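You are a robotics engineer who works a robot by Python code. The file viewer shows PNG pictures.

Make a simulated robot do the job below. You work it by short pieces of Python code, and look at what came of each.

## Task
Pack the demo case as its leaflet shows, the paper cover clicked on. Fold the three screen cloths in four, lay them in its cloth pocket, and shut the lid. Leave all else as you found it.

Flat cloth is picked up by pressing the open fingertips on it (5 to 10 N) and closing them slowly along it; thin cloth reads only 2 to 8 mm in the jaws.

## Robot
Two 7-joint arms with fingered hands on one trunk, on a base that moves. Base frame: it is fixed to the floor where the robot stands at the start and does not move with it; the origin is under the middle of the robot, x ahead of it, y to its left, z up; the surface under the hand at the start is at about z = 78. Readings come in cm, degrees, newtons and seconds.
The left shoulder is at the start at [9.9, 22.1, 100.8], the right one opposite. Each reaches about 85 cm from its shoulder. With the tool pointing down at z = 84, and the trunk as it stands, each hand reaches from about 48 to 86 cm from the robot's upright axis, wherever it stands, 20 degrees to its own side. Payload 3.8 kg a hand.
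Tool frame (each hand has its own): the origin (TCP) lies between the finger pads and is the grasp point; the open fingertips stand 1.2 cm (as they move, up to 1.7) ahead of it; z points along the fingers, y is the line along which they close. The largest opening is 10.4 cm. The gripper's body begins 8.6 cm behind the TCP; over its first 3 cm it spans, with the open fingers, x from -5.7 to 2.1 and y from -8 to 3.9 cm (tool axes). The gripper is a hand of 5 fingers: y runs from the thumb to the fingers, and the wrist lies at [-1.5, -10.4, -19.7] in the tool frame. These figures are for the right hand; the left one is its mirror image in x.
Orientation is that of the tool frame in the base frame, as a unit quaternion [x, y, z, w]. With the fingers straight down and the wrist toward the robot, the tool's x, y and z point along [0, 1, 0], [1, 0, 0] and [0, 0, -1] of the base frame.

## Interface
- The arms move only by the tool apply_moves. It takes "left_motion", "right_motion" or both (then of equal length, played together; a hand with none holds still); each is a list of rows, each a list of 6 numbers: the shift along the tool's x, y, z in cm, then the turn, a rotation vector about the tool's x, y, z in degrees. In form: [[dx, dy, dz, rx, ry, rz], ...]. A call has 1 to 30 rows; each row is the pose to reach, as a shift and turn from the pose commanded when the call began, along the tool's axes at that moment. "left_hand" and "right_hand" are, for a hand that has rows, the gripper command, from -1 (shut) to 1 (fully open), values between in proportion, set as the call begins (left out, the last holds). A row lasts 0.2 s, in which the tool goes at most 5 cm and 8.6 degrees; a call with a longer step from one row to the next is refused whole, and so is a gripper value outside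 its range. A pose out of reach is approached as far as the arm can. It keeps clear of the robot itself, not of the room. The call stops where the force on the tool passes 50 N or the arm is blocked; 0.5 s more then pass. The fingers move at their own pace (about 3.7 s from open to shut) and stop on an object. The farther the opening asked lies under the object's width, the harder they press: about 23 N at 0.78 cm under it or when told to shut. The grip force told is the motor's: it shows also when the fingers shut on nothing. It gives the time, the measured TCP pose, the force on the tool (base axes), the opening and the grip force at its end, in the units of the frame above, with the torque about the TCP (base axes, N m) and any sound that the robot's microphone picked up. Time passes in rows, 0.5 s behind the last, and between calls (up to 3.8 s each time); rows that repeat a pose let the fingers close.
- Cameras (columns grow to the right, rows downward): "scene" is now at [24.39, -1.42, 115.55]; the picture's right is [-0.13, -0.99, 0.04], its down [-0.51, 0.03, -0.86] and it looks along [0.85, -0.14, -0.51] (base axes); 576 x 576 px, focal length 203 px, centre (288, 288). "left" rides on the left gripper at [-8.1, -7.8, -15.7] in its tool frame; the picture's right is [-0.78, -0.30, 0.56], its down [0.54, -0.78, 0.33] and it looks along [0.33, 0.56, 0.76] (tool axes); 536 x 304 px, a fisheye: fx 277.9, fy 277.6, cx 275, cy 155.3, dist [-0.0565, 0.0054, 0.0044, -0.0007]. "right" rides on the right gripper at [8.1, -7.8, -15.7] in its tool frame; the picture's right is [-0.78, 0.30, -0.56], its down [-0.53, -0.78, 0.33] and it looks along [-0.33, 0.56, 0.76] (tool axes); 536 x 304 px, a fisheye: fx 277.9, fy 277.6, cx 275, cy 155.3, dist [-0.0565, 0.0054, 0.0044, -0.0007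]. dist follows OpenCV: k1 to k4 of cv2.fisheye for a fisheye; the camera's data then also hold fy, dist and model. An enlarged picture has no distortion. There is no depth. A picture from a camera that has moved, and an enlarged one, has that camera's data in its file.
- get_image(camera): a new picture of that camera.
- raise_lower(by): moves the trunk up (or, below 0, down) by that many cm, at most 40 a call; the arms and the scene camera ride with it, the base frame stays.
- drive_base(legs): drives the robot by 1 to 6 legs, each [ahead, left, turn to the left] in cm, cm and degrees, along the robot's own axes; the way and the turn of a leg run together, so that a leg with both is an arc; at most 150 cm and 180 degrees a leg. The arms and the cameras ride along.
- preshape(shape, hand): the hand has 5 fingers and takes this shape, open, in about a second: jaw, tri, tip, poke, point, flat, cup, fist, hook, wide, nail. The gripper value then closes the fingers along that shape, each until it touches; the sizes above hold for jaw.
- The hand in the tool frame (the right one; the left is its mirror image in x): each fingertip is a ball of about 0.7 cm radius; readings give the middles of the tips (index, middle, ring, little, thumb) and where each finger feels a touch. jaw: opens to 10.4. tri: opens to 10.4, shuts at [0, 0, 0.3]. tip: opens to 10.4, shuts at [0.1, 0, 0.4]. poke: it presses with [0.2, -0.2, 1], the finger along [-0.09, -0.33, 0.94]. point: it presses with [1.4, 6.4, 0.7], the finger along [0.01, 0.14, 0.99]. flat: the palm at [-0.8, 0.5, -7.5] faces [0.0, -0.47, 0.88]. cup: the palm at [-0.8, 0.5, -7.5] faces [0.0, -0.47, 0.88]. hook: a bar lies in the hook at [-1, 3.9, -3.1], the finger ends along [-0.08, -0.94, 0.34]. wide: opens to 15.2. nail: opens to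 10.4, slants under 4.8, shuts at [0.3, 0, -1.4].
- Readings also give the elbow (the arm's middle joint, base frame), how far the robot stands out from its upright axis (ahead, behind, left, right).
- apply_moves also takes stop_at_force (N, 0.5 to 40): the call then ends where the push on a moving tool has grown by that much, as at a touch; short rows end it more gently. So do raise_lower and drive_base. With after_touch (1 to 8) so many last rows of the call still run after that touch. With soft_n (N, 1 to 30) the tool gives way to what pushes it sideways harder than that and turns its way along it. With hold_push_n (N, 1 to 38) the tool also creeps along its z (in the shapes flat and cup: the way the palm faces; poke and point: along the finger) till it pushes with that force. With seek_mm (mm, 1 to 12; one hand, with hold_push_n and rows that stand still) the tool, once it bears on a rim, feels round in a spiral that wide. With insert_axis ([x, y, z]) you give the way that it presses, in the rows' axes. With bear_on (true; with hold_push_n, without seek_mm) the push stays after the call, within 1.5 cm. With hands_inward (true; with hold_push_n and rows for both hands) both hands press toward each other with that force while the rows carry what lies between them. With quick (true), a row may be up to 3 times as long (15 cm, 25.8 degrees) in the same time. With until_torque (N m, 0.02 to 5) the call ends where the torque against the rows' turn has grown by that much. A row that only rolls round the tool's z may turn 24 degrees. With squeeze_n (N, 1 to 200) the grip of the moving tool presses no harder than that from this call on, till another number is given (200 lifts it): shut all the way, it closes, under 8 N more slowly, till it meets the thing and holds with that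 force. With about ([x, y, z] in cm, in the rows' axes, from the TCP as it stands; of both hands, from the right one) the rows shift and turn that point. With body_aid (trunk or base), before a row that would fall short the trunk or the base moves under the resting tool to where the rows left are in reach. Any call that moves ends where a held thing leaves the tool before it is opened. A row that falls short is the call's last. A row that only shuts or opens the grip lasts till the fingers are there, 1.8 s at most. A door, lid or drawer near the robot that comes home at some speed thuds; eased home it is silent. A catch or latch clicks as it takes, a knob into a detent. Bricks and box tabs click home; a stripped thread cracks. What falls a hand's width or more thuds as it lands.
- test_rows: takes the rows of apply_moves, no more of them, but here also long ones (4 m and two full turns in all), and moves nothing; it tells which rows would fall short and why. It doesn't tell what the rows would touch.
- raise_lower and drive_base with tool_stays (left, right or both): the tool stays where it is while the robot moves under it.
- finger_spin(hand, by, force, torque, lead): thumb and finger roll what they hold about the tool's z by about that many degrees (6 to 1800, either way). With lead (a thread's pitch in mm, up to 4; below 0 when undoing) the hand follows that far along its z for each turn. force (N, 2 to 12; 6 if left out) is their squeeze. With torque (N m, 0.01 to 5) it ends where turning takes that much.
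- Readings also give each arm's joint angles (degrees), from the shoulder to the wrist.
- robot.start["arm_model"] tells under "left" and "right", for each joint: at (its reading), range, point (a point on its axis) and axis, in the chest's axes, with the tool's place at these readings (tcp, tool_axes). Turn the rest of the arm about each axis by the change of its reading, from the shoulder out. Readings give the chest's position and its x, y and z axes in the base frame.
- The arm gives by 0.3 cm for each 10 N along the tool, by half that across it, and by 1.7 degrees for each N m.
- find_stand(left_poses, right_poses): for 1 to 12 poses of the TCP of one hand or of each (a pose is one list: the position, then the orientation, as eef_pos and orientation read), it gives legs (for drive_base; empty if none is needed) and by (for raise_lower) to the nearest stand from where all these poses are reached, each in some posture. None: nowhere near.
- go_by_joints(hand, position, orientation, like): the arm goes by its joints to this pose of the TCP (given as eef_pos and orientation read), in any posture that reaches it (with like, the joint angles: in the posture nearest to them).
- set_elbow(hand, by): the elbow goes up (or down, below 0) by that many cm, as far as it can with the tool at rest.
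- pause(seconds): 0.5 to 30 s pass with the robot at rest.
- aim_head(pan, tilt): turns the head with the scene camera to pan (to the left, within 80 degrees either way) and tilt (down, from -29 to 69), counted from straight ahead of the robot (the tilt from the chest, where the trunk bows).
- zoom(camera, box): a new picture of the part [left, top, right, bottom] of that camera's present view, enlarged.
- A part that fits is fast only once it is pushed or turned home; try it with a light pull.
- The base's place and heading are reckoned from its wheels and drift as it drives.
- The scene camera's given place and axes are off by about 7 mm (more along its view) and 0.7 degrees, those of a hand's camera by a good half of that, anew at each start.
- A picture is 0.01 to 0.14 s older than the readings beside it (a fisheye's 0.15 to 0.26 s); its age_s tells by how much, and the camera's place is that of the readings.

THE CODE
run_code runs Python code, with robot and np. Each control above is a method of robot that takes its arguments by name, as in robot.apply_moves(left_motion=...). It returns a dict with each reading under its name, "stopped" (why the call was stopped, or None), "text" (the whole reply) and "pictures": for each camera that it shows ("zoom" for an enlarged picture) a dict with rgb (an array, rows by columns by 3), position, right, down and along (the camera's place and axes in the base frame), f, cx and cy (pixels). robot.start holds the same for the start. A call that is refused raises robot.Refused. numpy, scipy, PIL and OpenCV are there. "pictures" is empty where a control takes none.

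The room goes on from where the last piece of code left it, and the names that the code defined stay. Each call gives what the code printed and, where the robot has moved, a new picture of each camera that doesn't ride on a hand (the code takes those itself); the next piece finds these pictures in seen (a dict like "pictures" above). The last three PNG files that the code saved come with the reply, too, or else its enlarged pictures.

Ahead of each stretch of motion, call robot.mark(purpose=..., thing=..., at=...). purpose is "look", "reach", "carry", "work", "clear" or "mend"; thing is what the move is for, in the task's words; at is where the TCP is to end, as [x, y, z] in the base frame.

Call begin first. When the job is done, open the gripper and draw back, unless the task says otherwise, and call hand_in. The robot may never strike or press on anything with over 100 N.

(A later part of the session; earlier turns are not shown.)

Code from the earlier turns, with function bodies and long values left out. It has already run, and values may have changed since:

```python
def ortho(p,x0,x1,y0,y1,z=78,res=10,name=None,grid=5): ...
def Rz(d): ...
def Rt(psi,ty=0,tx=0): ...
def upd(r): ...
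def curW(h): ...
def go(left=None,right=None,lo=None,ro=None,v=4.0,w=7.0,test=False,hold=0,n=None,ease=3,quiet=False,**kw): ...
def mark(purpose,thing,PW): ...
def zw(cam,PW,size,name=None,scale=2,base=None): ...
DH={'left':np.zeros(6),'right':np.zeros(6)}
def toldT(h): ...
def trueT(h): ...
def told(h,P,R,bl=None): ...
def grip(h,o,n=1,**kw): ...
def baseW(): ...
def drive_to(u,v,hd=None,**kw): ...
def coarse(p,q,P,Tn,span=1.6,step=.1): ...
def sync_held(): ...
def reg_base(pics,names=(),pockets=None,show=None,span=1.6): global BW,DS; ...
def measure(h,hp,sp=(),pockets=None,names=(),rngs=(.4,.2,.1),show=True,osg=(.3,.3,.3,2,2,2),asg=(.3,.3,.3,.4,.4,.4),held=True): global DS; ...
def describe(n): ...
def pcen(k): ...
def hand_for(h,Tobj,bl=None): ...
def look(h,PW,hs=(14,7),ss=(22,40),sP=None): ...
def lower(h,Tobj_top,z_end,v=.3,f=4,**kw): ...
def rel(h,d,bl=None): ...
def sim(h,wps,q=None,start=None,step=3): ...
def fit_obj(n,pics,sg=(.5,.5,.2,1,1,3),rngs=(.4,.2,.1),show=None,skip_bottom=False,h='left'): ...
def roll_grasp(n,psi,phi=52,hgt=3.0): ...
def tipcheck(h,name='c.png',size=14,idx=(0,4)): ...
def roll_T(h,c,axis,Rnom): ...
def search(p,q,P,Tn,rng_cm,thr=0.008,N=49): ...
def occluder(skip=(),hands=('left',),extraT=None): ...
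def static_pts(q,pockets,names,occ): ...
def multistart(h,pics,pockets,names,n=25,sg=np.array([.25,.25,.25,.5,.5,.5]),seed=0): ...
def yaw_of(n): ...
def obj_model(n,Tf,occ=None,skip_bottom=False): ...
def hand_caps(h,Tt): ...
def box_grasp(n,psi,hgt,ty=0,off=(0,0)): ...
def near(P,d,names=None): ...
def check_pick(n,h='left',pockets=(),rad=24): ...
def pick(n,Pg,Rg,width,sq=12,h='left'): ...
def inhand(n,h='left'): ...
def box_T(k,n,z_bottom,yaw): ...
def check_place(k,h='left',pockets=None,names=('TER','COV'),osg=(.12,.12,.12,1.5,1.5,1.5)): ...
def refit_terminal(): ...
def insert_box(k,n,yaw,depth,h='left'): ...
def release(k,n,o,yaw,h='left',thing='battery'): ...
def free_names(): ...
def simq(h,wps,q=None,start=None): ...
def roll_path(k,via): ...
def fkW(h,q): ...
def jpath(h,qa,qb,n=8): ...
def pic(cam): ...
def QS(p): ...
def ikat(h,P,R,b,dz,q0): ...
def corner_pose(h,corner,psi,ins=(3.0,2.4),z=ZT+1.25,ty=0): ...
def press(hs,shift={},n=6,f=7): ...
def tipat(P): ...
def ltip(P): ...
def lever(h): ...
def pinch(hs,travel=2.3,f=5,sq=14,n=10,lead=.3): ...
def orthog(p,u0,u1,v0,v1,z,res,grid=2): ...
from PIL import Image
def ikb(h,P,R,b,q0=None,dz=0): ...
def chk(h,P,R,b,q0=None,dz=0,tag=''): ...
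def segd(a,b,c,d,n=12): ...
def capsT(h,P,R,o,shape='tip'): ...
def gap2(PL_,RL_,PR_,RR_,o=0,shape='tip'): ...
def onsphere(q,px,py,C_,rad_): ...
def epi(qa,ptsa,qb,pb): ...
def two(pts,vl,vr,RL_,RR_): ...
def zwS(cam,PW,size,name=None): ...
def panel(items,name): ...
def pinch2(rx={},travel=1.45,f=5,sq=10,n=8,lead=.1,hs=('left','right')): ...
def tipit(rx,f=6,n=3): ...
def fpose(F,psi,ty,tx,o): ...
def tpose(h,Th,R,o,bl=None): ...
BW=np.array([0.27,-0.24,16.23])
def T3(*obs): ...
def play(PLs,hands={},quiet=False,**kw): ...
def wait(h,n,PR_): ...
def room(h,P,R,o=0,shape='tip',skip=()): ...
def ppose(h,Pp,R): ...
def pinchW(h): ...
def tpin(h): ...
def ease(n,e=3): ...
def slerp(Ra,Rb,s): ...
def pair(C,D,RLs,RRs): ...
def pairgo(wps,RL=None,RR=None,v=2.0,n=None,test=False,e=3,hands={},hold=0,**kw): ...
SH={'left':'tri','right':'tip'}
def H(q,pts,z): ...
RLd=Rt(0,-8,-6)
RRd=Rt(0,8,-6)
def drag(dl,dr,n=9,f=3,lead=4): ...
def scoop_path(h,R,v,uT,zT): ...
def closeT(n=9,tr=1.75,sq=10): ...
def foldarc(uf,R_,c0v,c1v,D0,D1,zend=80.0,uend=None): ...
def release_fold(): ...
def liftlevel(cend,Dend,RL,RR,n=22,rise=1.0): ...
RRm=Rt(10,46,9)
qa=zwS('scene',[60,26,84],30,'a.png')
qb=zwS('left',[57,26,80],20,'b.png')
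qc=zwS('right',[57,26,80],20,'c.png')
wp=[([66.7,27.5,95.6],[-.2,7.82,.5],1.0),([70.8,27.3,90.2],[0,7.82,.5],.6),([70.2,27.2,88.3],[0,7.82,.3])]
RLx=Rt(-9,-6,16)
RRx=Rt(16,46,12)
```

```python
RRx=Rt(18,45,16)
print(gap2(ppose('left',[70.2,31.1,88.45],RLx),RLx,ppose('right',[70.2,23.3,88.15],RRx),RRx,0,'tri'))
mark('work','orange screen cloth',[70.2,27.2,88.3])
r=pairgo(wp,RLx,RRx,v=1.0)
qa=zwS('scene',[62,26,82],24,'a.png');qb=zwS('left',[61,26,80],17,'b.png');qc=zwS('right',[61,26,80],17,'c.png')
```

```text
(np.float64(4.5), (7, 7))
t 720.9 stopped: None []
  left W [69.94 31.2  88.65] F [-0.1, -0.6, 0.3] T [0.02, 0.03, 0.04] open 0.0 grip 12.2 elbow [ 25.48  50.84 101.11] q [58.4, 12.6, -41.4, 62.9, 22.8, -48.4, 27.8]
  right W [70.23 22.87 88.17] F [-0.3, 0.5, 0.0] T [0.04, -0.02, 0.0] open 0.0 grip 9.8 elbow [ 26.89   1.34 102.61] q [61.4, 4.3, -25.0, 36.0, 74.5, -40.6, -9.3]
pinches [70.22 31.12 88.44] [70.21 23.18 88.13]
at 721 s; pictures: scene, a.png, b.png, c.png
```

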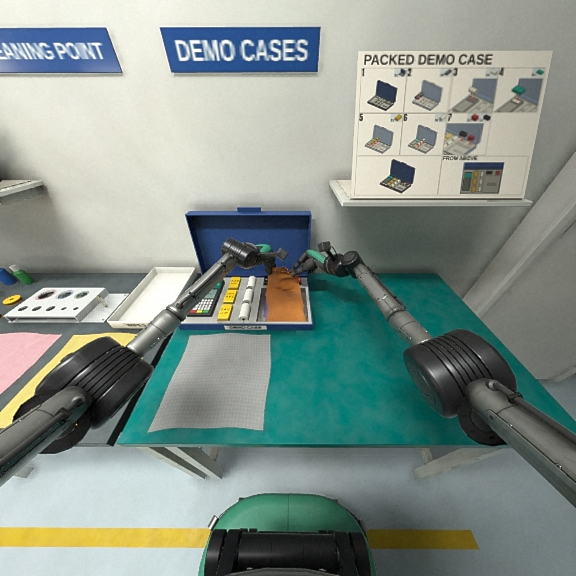

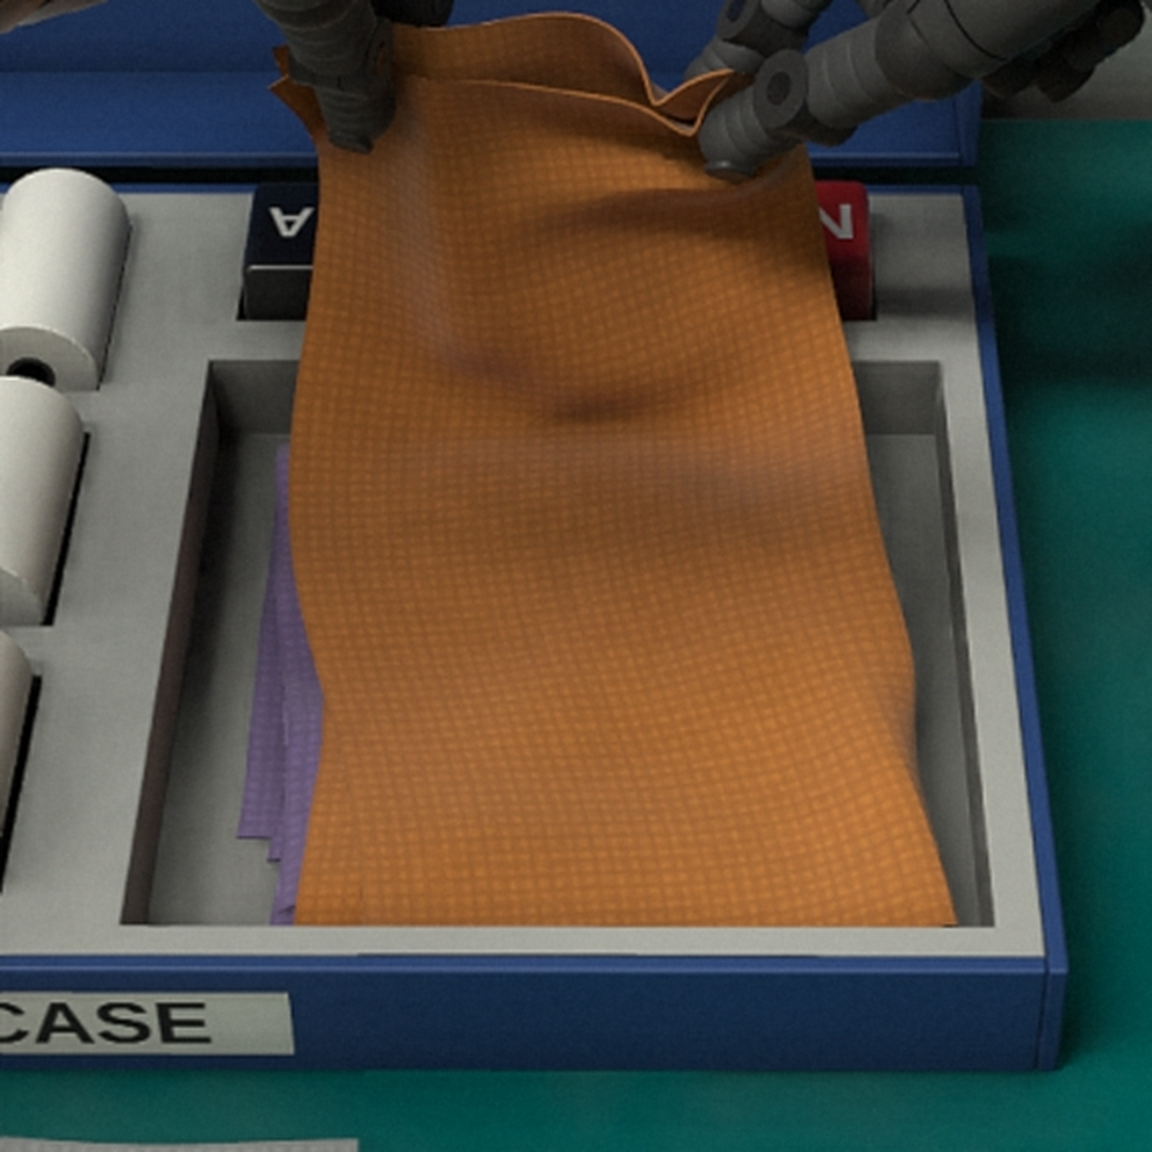

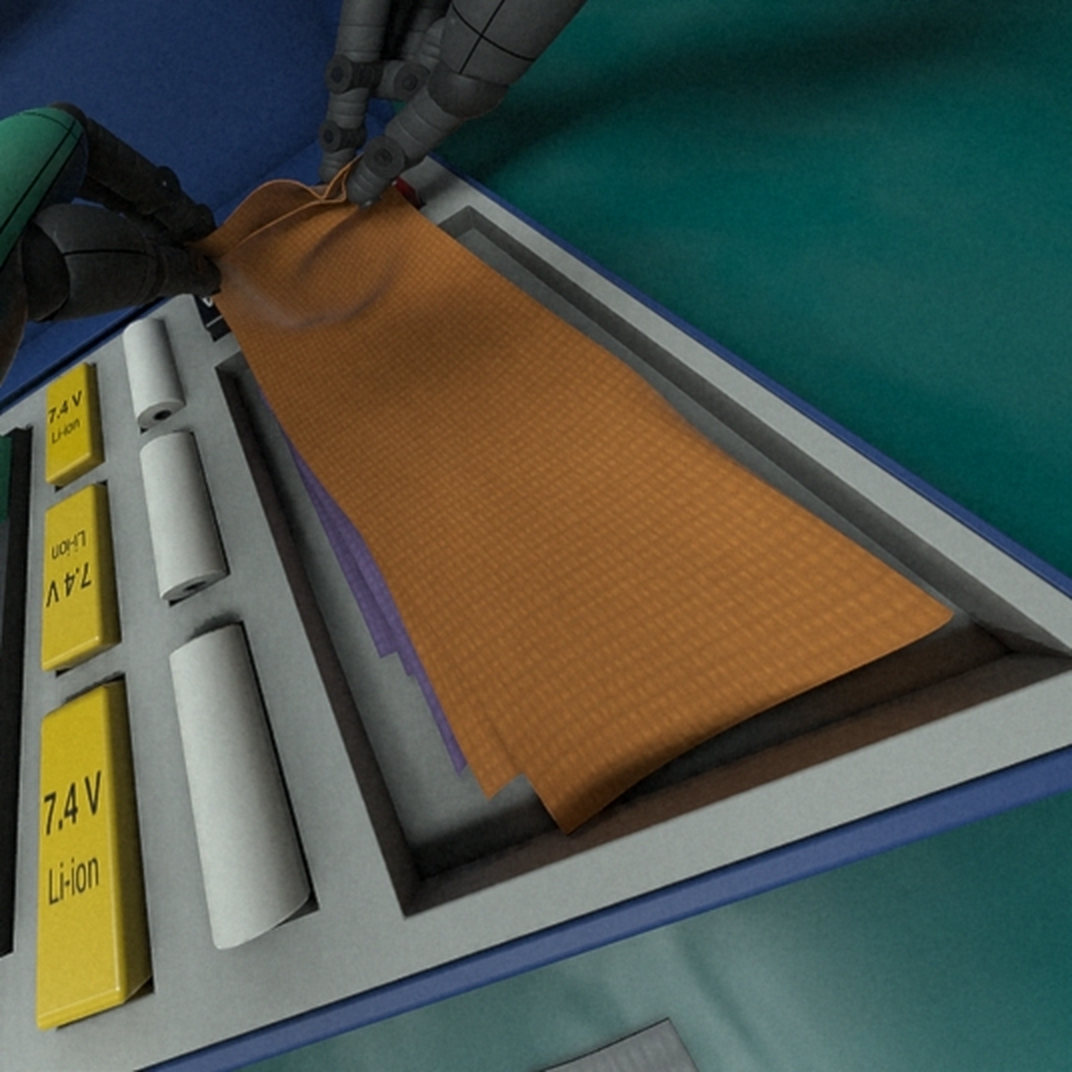

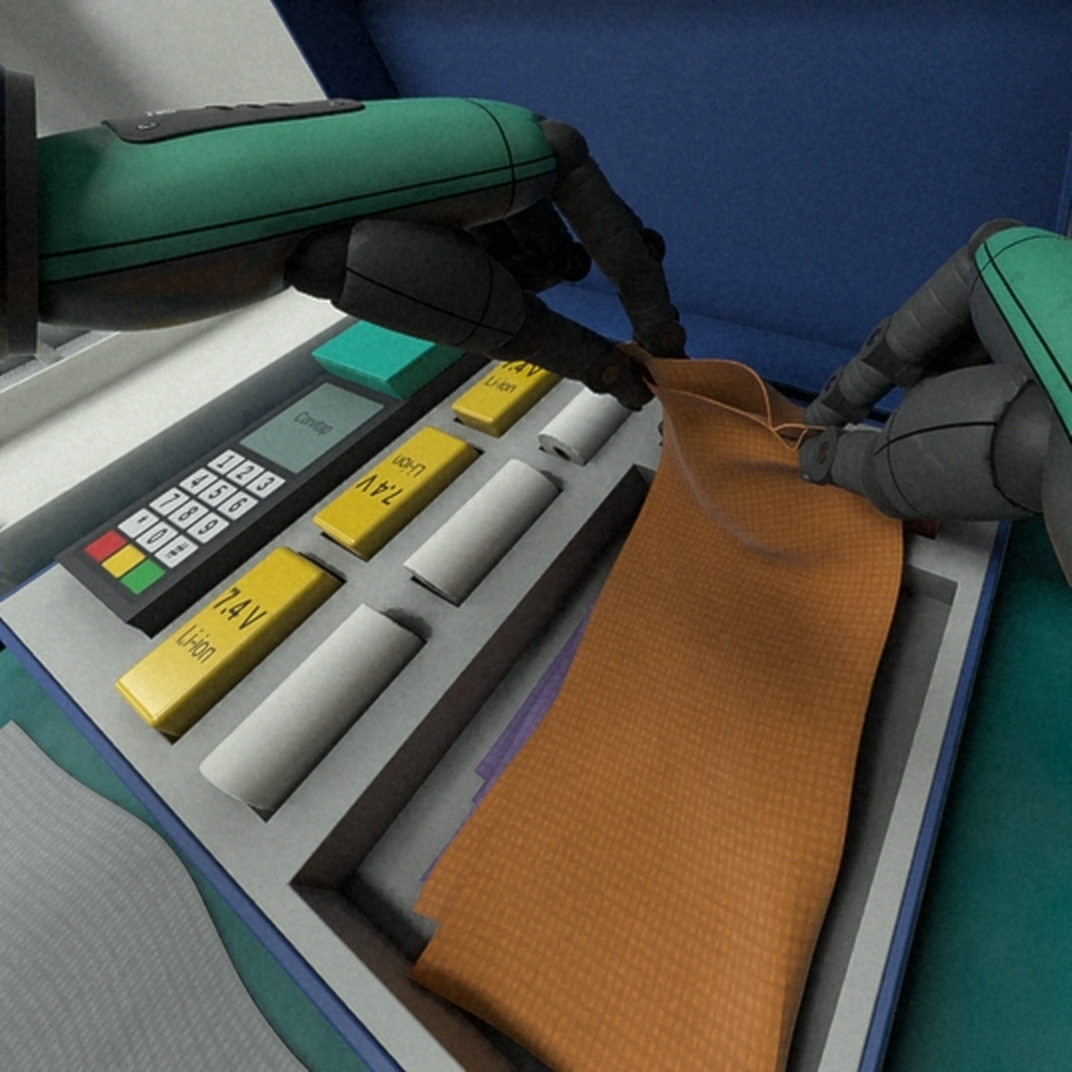

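```python
RLe=Rt(-10,-6,18);RRe=Rt(20,45,15)
wp=[([66.0,26.8,88.3],[0,7.82,0],1.5),([61.5,26.3,86.2],[0,7.82,-.3],1.5),([57.9,25.9,82.6],[0,7.82,-.6])]
PP=pairgo(wp,RLe,RRe,test=True,v=1.2)
print([room(h,PP[h][0][-1]+DH[h][:3],PP[h][1][-1],3.2,SH[h]) for h in PP])
mark('work','orange screen cloth',[57.9,25.9,82.6])
r=pairgo(wp,RLe,RRe,v=1.2,hold=1)
qa=zwS('scene',[61,26,81],24,'a.png');qb=zwS('left',[60,26,80],16,'b.png');qc=zwS('right',[60,27,80],16,'c.png')
```

```text
15 rows; span 7.81 7.93 gap 4.5 room [(2.4, 4, [53.5, 30.5, 81.0]), (1.7, 14, [62.0, 17.2, 81.0])]
every row is in reach
left 
[(1.1, 5, [53.5, 30.5, 81.0]), (1.7, 14, [62.0, 17.2, 81.0])]
t 725.1 stopped: None []
  left W [57.65 29.94 82.51] F [-0.2, -0.3, 0.4] T [0.01, 0.03, 0.04] open 0.0 grip 11.6 elbow [16.83 56.24 94.31] q [36.0, 23.5, -43.4, 94.4, 7.7, -52.2, 42.7]
  right W [57.97 21.57 82.89] F [-0.1, 0.6, 0.2] T [-0.02, 0.0, -0.01] open 0.0 grip 10.1 elbow [16.86 -6.09 93.61] q [34.1, 19.2, -28.1, 76.7, 69.5, -40.2, 5.0]
pinches [57.94 29.86 82.31] [57.93 21.87 82.85]
at 725 s; pictures: scene, a.png, b.png, c.png
```

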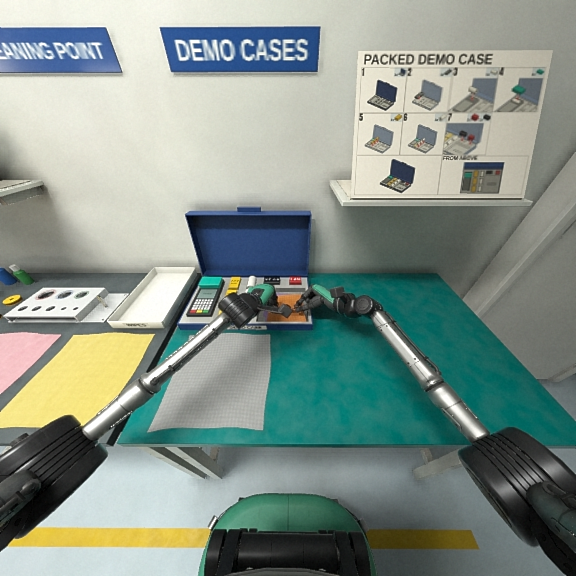

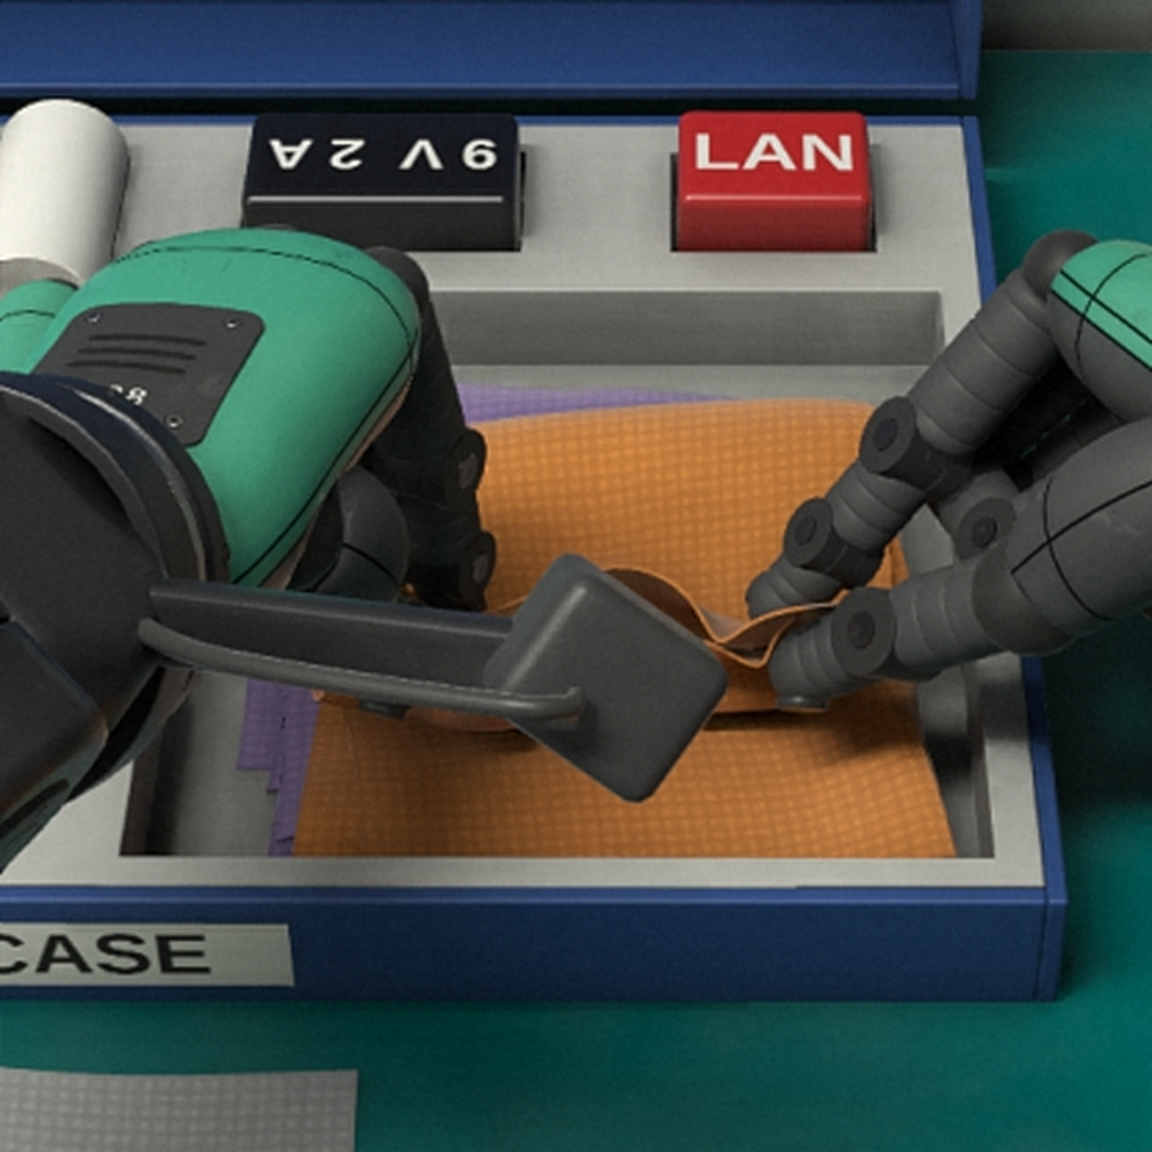

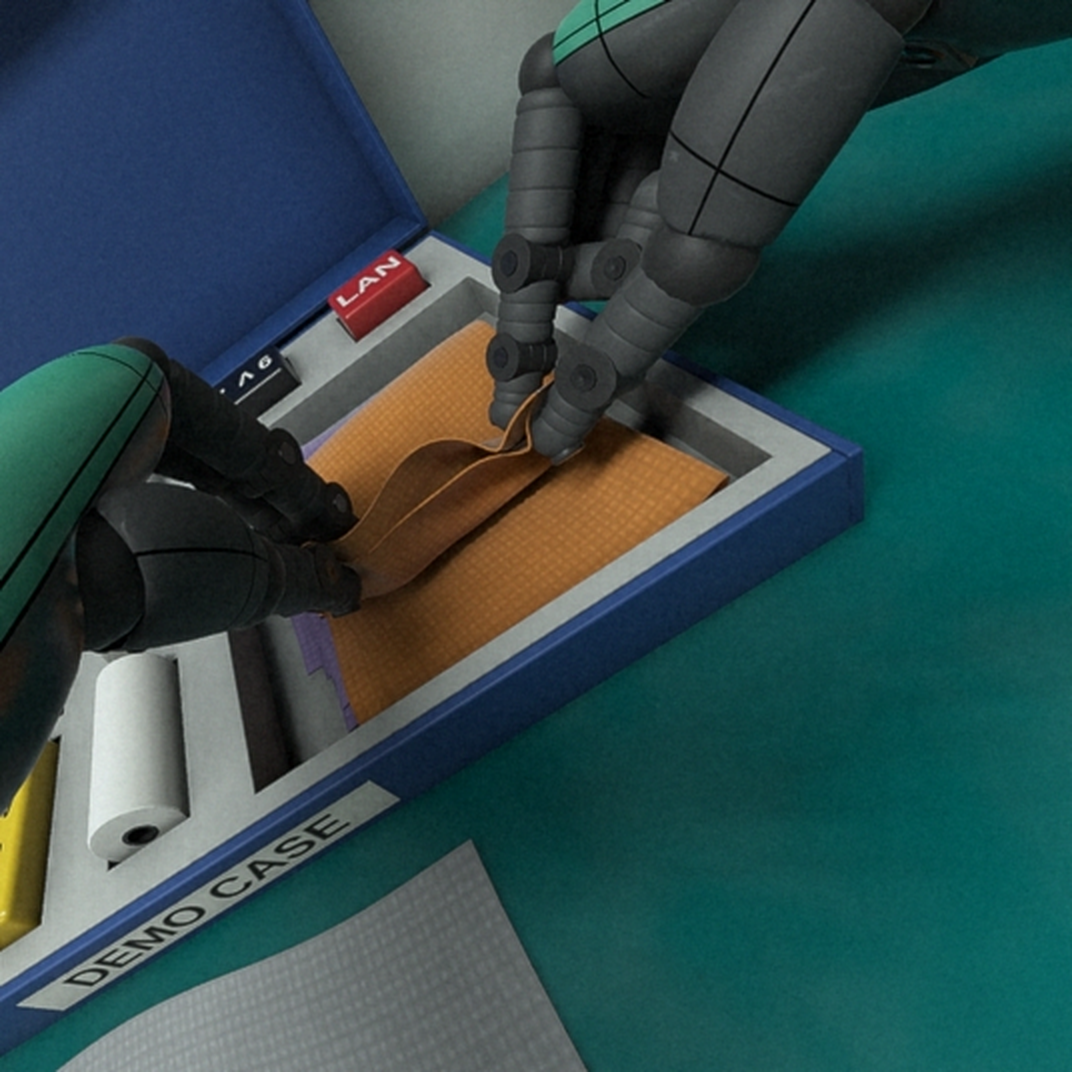

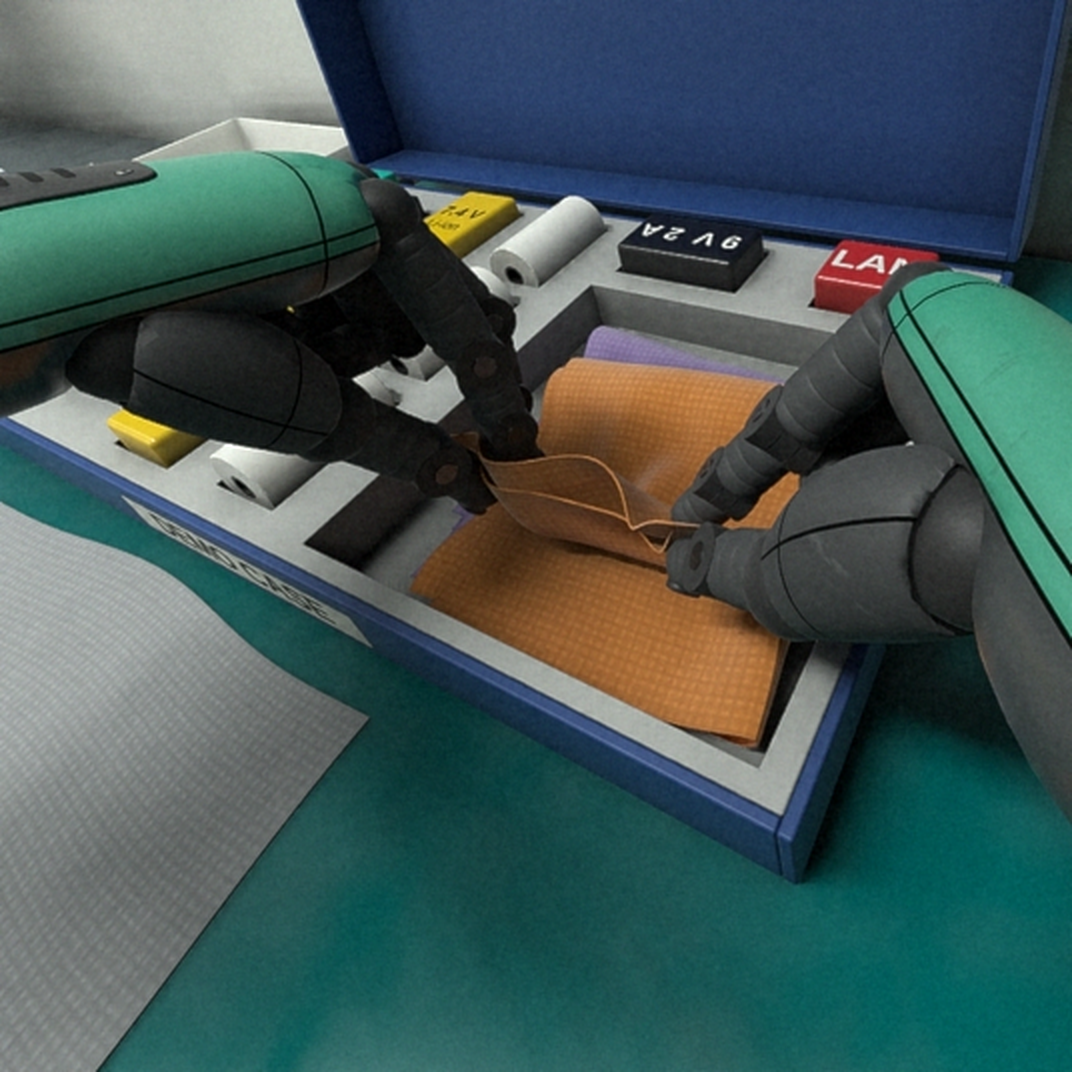

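```python
T3((qa,870,405),(qb,485,320));H(qc,[(570,362)],81.5)
def let_go(lo=3.2,ro=2.8):
    PPs={}
    for h,sg in(('left',1),('right',-1)):
        p,R=curW(h)
        d=[[0,0,0],[0,0,0],[0,0,.05],[0,0,.15],[-.3,0,.35],[-.9,sg*.1,.7],[-1.7,sg*.2,1.2],[-2.6,sg*.4,2.0],[-3.5,sg*.7,3.0],[-4.3,sg*1.0,4.0],[-4.8,sg*1.2,4.6]]
        PPs[h]=(p+np.array(d),np.array([R]*len(d)))
    return play(PPs,{'left':lo,'right':ro})
mark('clear','orange screen cloth',[53,26,87])
r=let_go()
qa=zwS('scene',[61,26,81],24,'a.png');qb=zwS('left',[60,26,80],17,'b.png');qc=zwS('right',[60,27,80],17,'c.png')
```

```text
[66.05 19.6  81.09] [0.09 0.09]
(570, 362) [64.31 31.42 81.5 ]
t 728.6 stopped: None []
  left W [52.88 31.2  87.12] F [-0.3, 0.0, 0.1] T [0.0, -0.02, 0.02] open 3.4 grip 0.1 elbow [14.87 59.52 94.69] q [32.6, 30.4, -41.5, 110.8, 9.6, -61.5, 44.8]
  right W [53.2  20.39 87.47] F [-0.1, 0.2, 0.0] T [0.01, -0.02, -0.02] open 2.76 grip 0.1 elbow [13.31 -9.66 93.12] q [27.0, 26.5, -25.5, 95.9, 62.8, -44.3, 18.7]
at 729 s; pictures: scene, a.png, b.png, c.png
```

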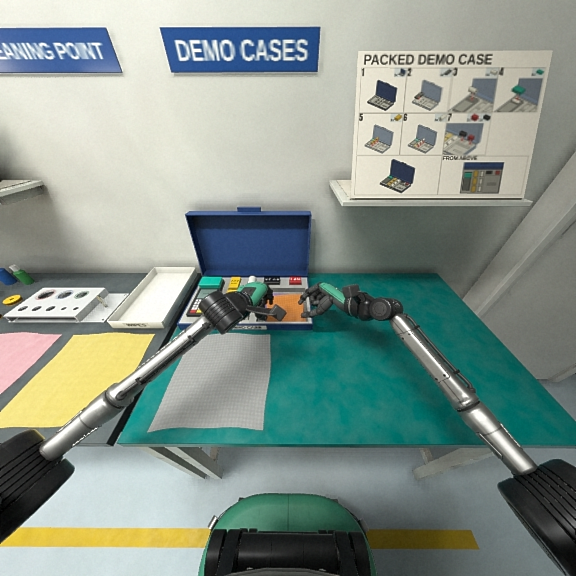

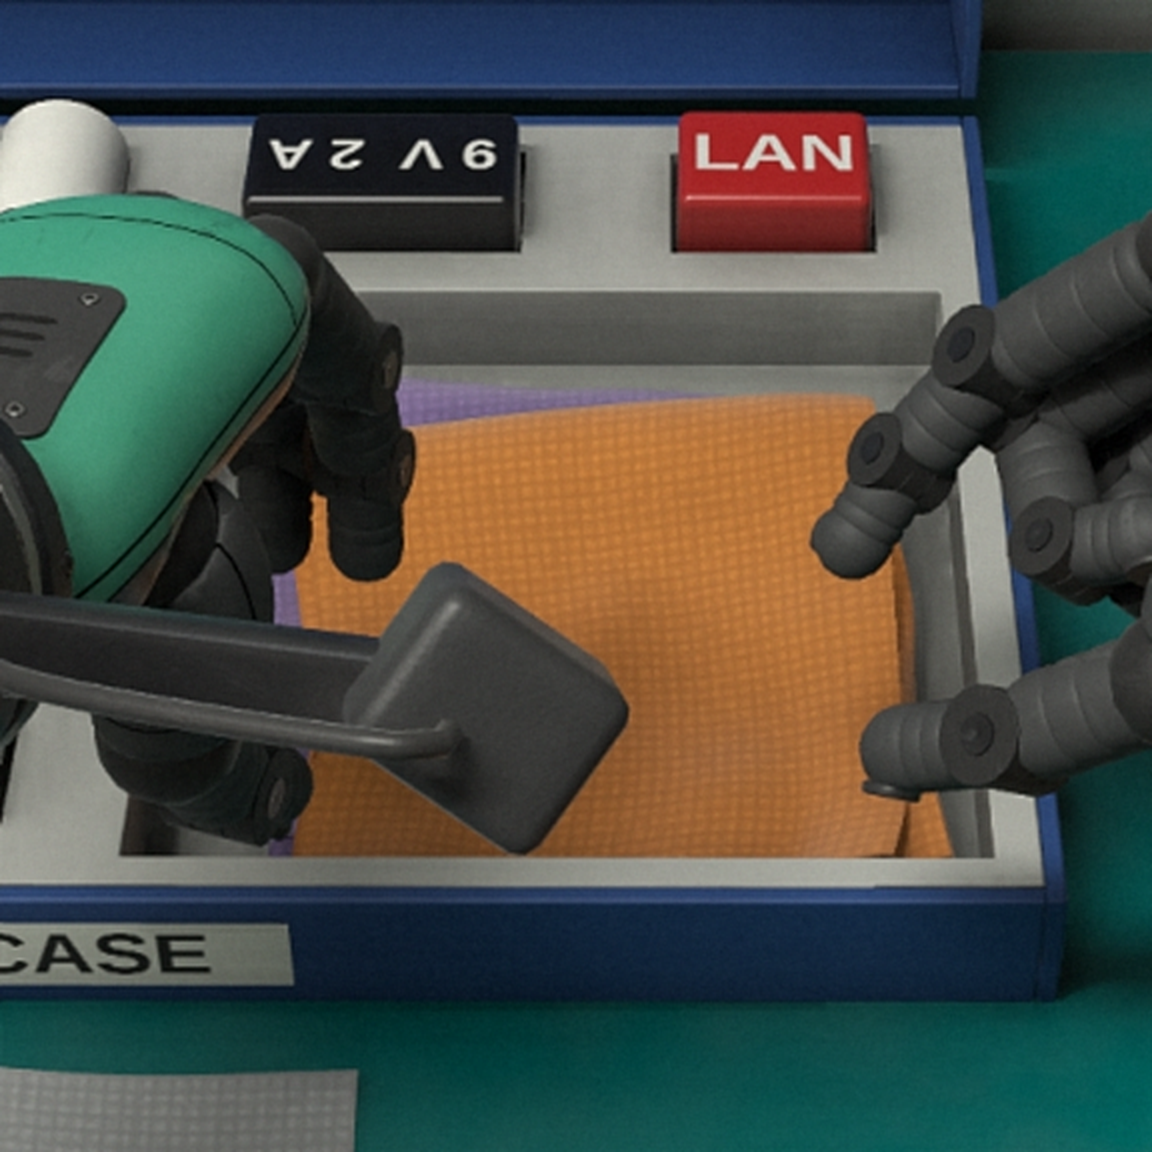

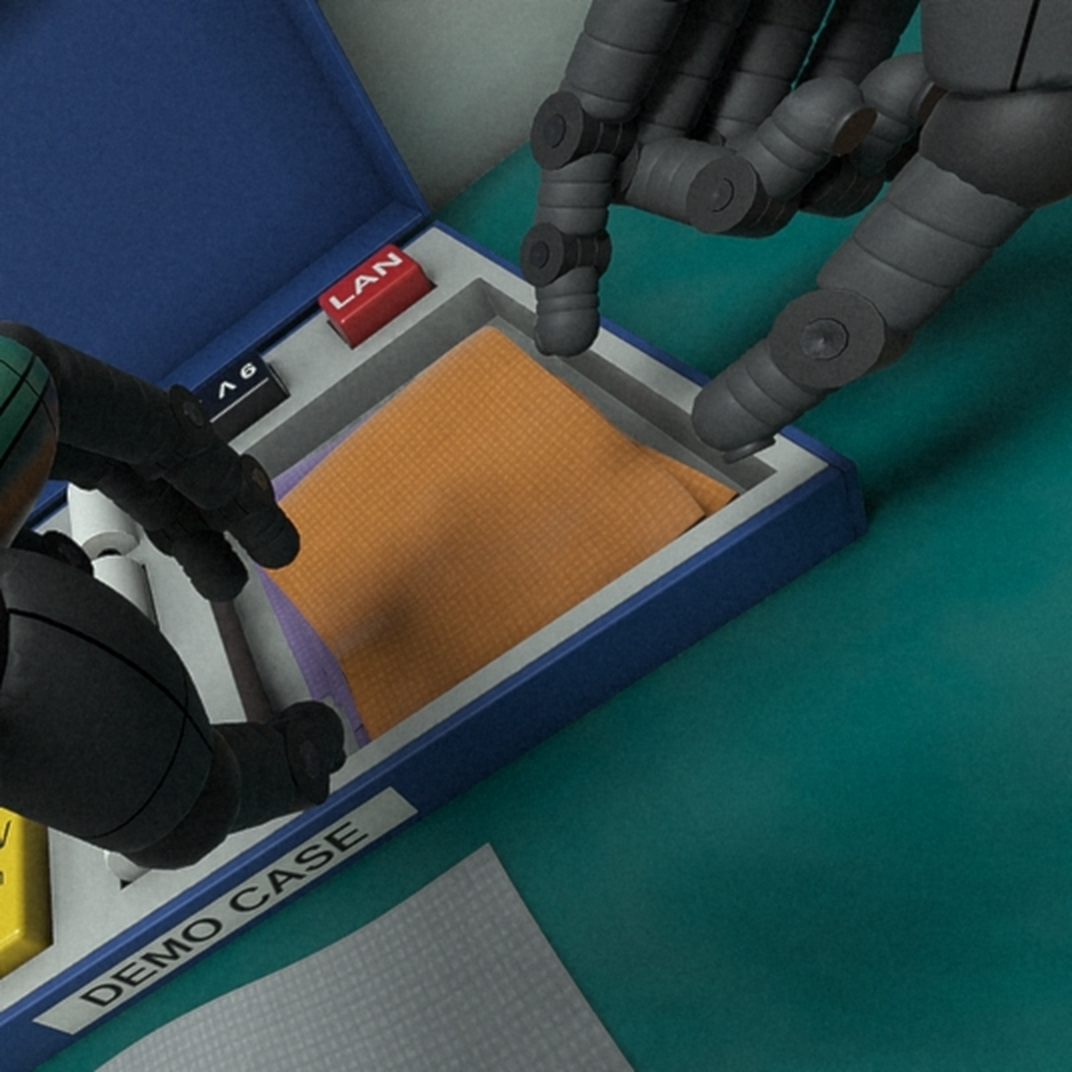

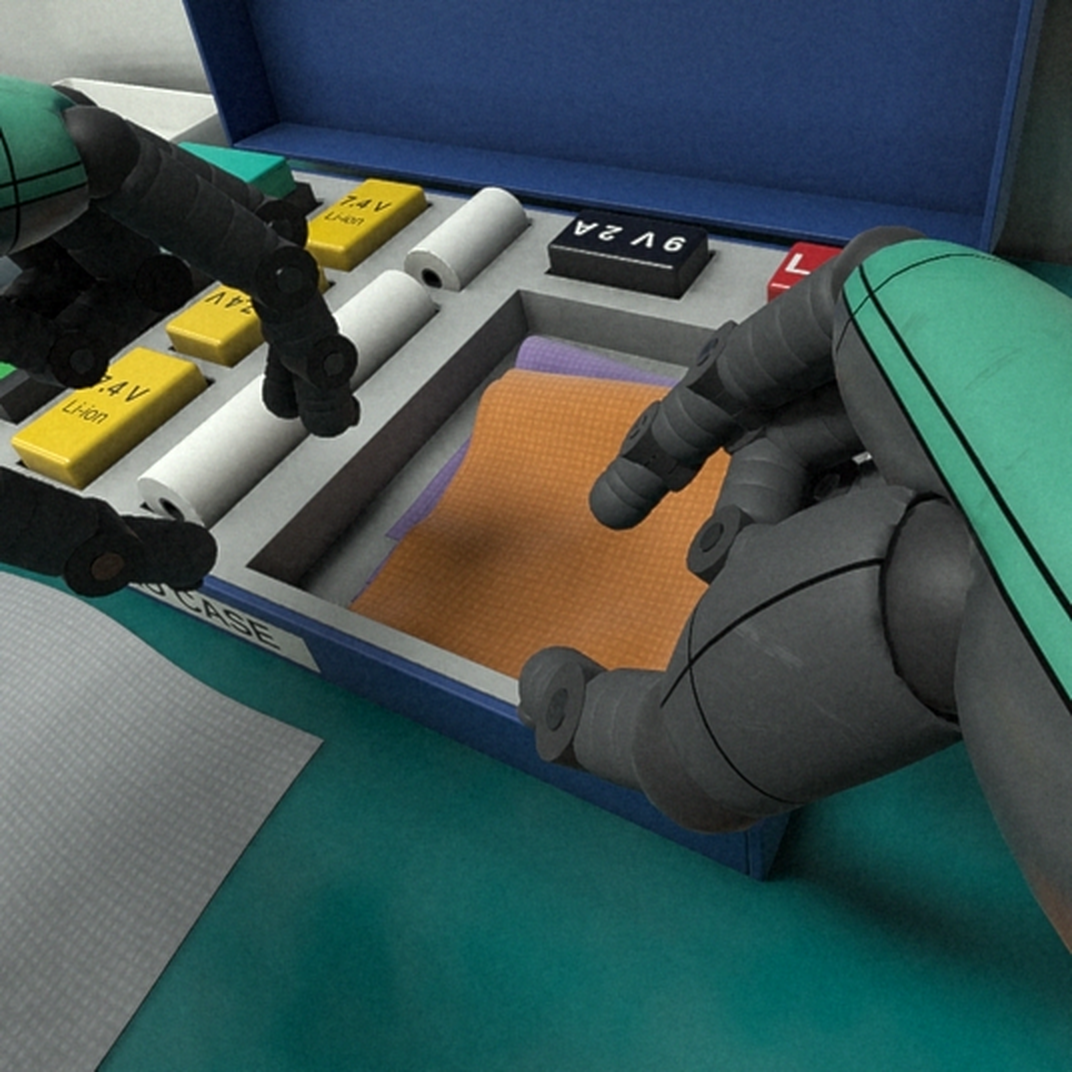

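```python
mark('reach','grey screen cloth',[27.3,32.2,86])
wl=[(np.array([44.4,34.7,86.3]),RLd)];wr=[(np.array([44.4,14.0,86.3]),RRd)]
PP=go(left=wl,right=wr,test=True,v=3)
print(min(gap2(a,b,c,d,4.2,'tri')[0] for a,b,c,d in zip(*PP['left'],*PP['right'])),[min(room(h,p+DH[h][:3],R,4.2,SH[h]) for p,R in zip(*PP[h])) for h in PP])
r=go(left=wl,right=wr,v=3,lo=4.2,ro=4.2,squeeze_n=200)
qa=zwS('scene',[61,26,81],24,'a.png')
def drive_via(pts):
    b=baseW();legs=[];p=np.array(b[:2]);hd=b[2]
    for k,t in enumerate(pts):
        d=Rz(-hd)@np.array([t[0]-p[0],t[1]-p[1],0]);dh=-hd if k==0 else 0;legs.append([round(float(d[0]),2),round(float(d[1]),2),round(float(dh),2)]);p=np.array(t);hd+=dh
    r=upd(robot.drive_base(legs=legs));print('drove',r['stopped'],r['t'],baseW());return r
r=drive_via([(-13,29),(-20,42.4)])
qo=zwS('scene',[45,42,79],56,'b.png')
```

```text
9 rows: every row is in reach
left 
2.6 [(5.0, 5, [52.5, 31.8, 81.0]), (5.1, 7, [52.5, 17.2, 81.0])]
t 730.8 stopped: None []
  left W [44.38 34.65 86.29] F [0.0, 0.0, 0.2] T [0.0, 0.01, 0.01] open 4.12 grip 0.1 elbow [14.24 60.96 95.2 ] q [31.5, 33.0, -35.8, 118.3, 27.2, -87.4, 47.7]
  right W [44.34 13.95 86.26] F [-0.1, 0.2, -0.3] T [-0.01, -0.03, 0.0] open 3.96 grip 0.0 elbow [ 14.26 -12.63  95.32] q [31.3, 33.8, -35.8, 118.7, 27.5, -86.9, 48.2]
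drove None 733.3 [-19.89  42.37  -0.6 ]
at 733 s; pictures: scene, a.png, b.png
```

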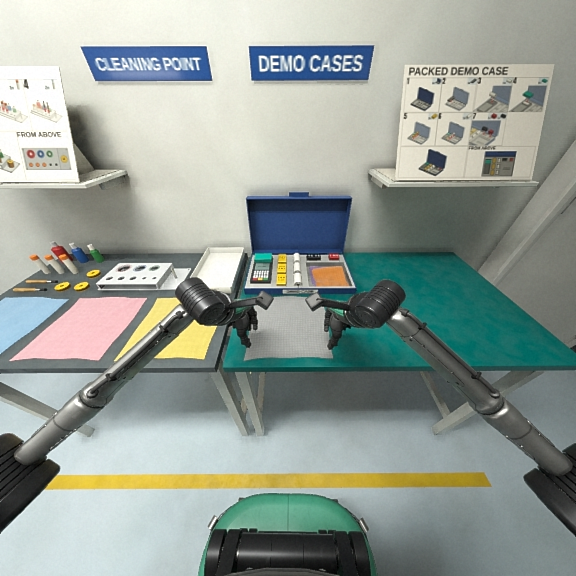

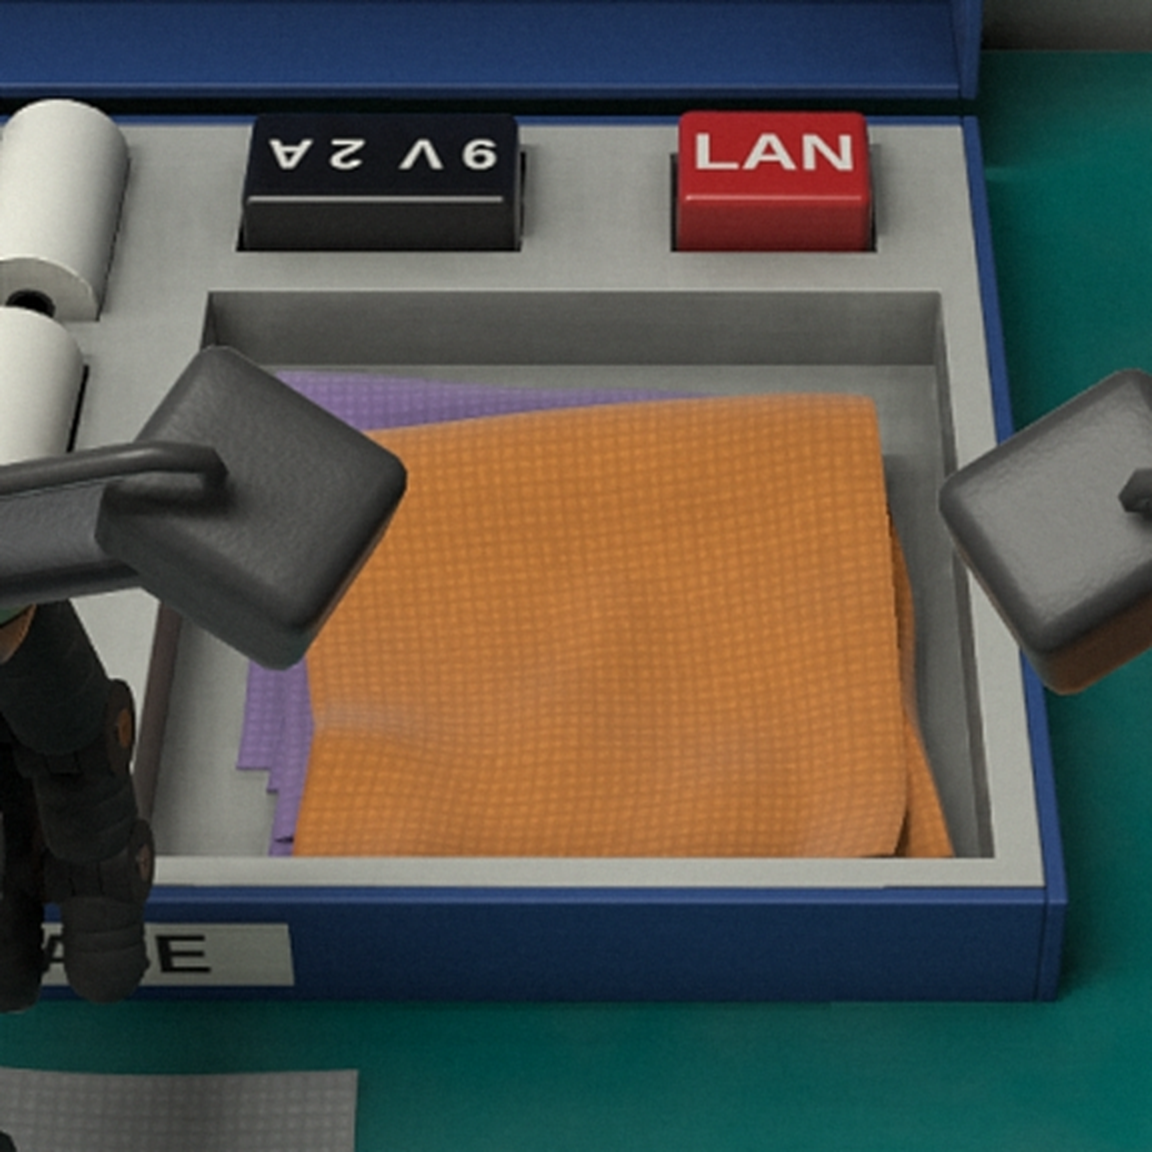

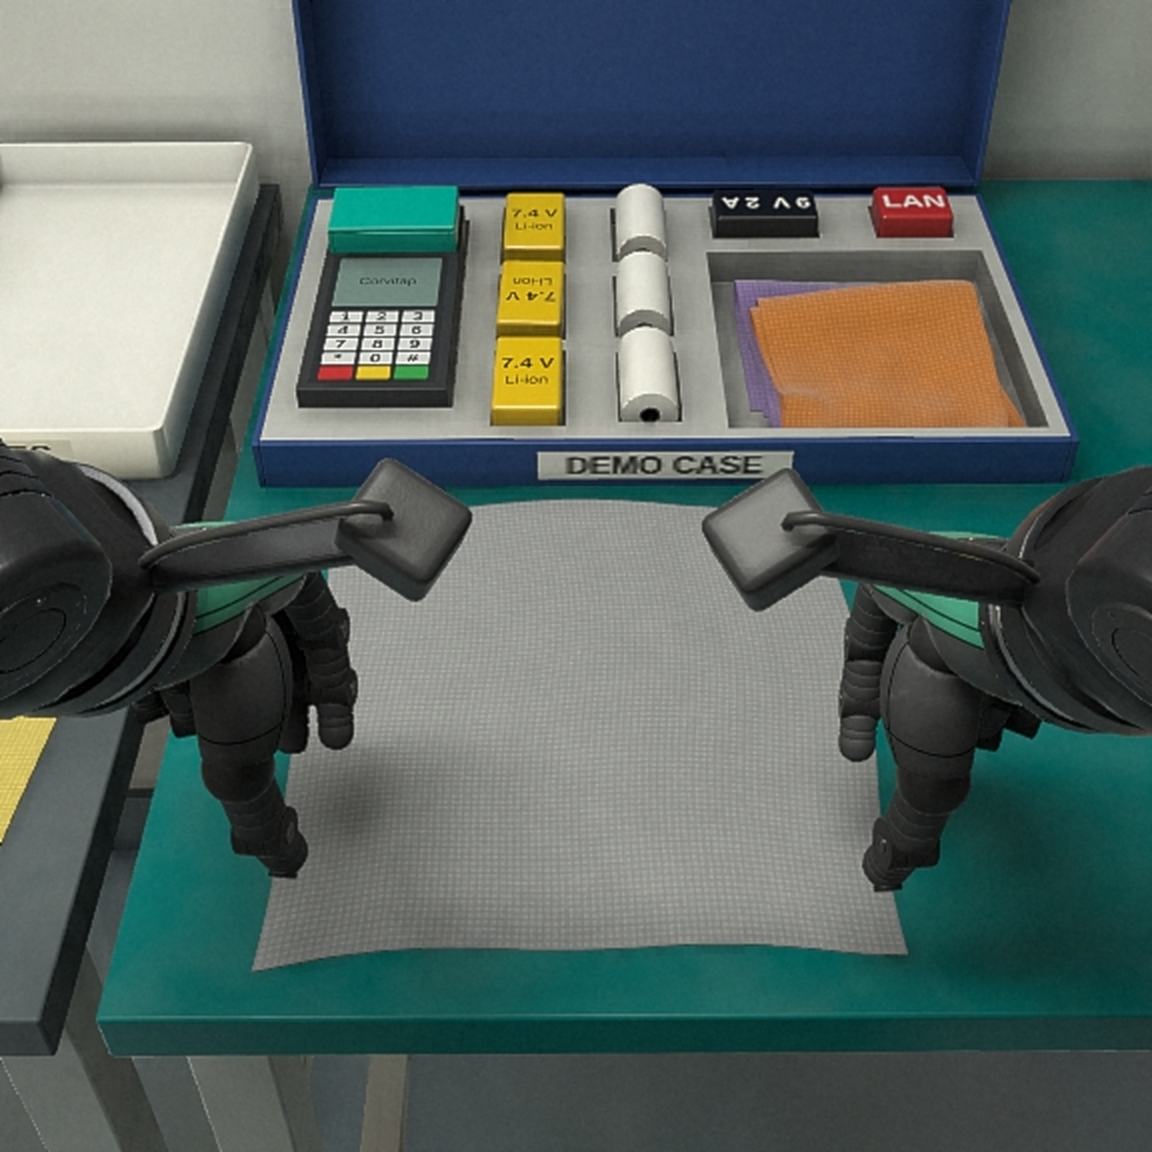

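```python
q=zw('scene',[63,38,81],36)
print(baseW(),BW)
r_=reg_base([q],names=['B1','B2','B3','rC','rB','PSU','LAN'],pockets=['C'],span=0)
print(baseW(),BW)
q2=zw('scene',[38,42.5,78.2],40)
ortho(QS(q2),20,56,24,62,78.2,22,'b.png',2)
im=robot.get_image(camera='scene')['pictures']['scene'];Image.fromarray(im['rgb']).resize((1000,1000)).save('c.png')
print(curW('left')[0],curW('right')[0])
```

```text
[-19.89  42.37  -0.6 ] [-0.58  0.4  16.  ]
s [ 0.1   0.59 -0.03 -0.01  0.08 -0.49] +- [0.05 0.06 0.04 0.04 0.03 0.03]
[('C', 28, 43, 0.033), ('B1', 38, 38, 0.021), ('B2', 37, 37, 0.021), ('B3', 37, 37, 0.028), ('rC', 31, 31, 0.024), ('rB', 31, 31, 0.048), ('PSU', 40, 40, 0.021), ('LAN', 40, 40, 0.019)]
BW [-0.18 -0.06 16.49] base [-19.78  43.09  -1.09]
[-19.78  43.09  -1.09] [-0.18 -0.06 16.49]
[27.66 52.54 86.32] [27.37 31.94 86.25]
at 733 s; pictures: b.png, c.png
```

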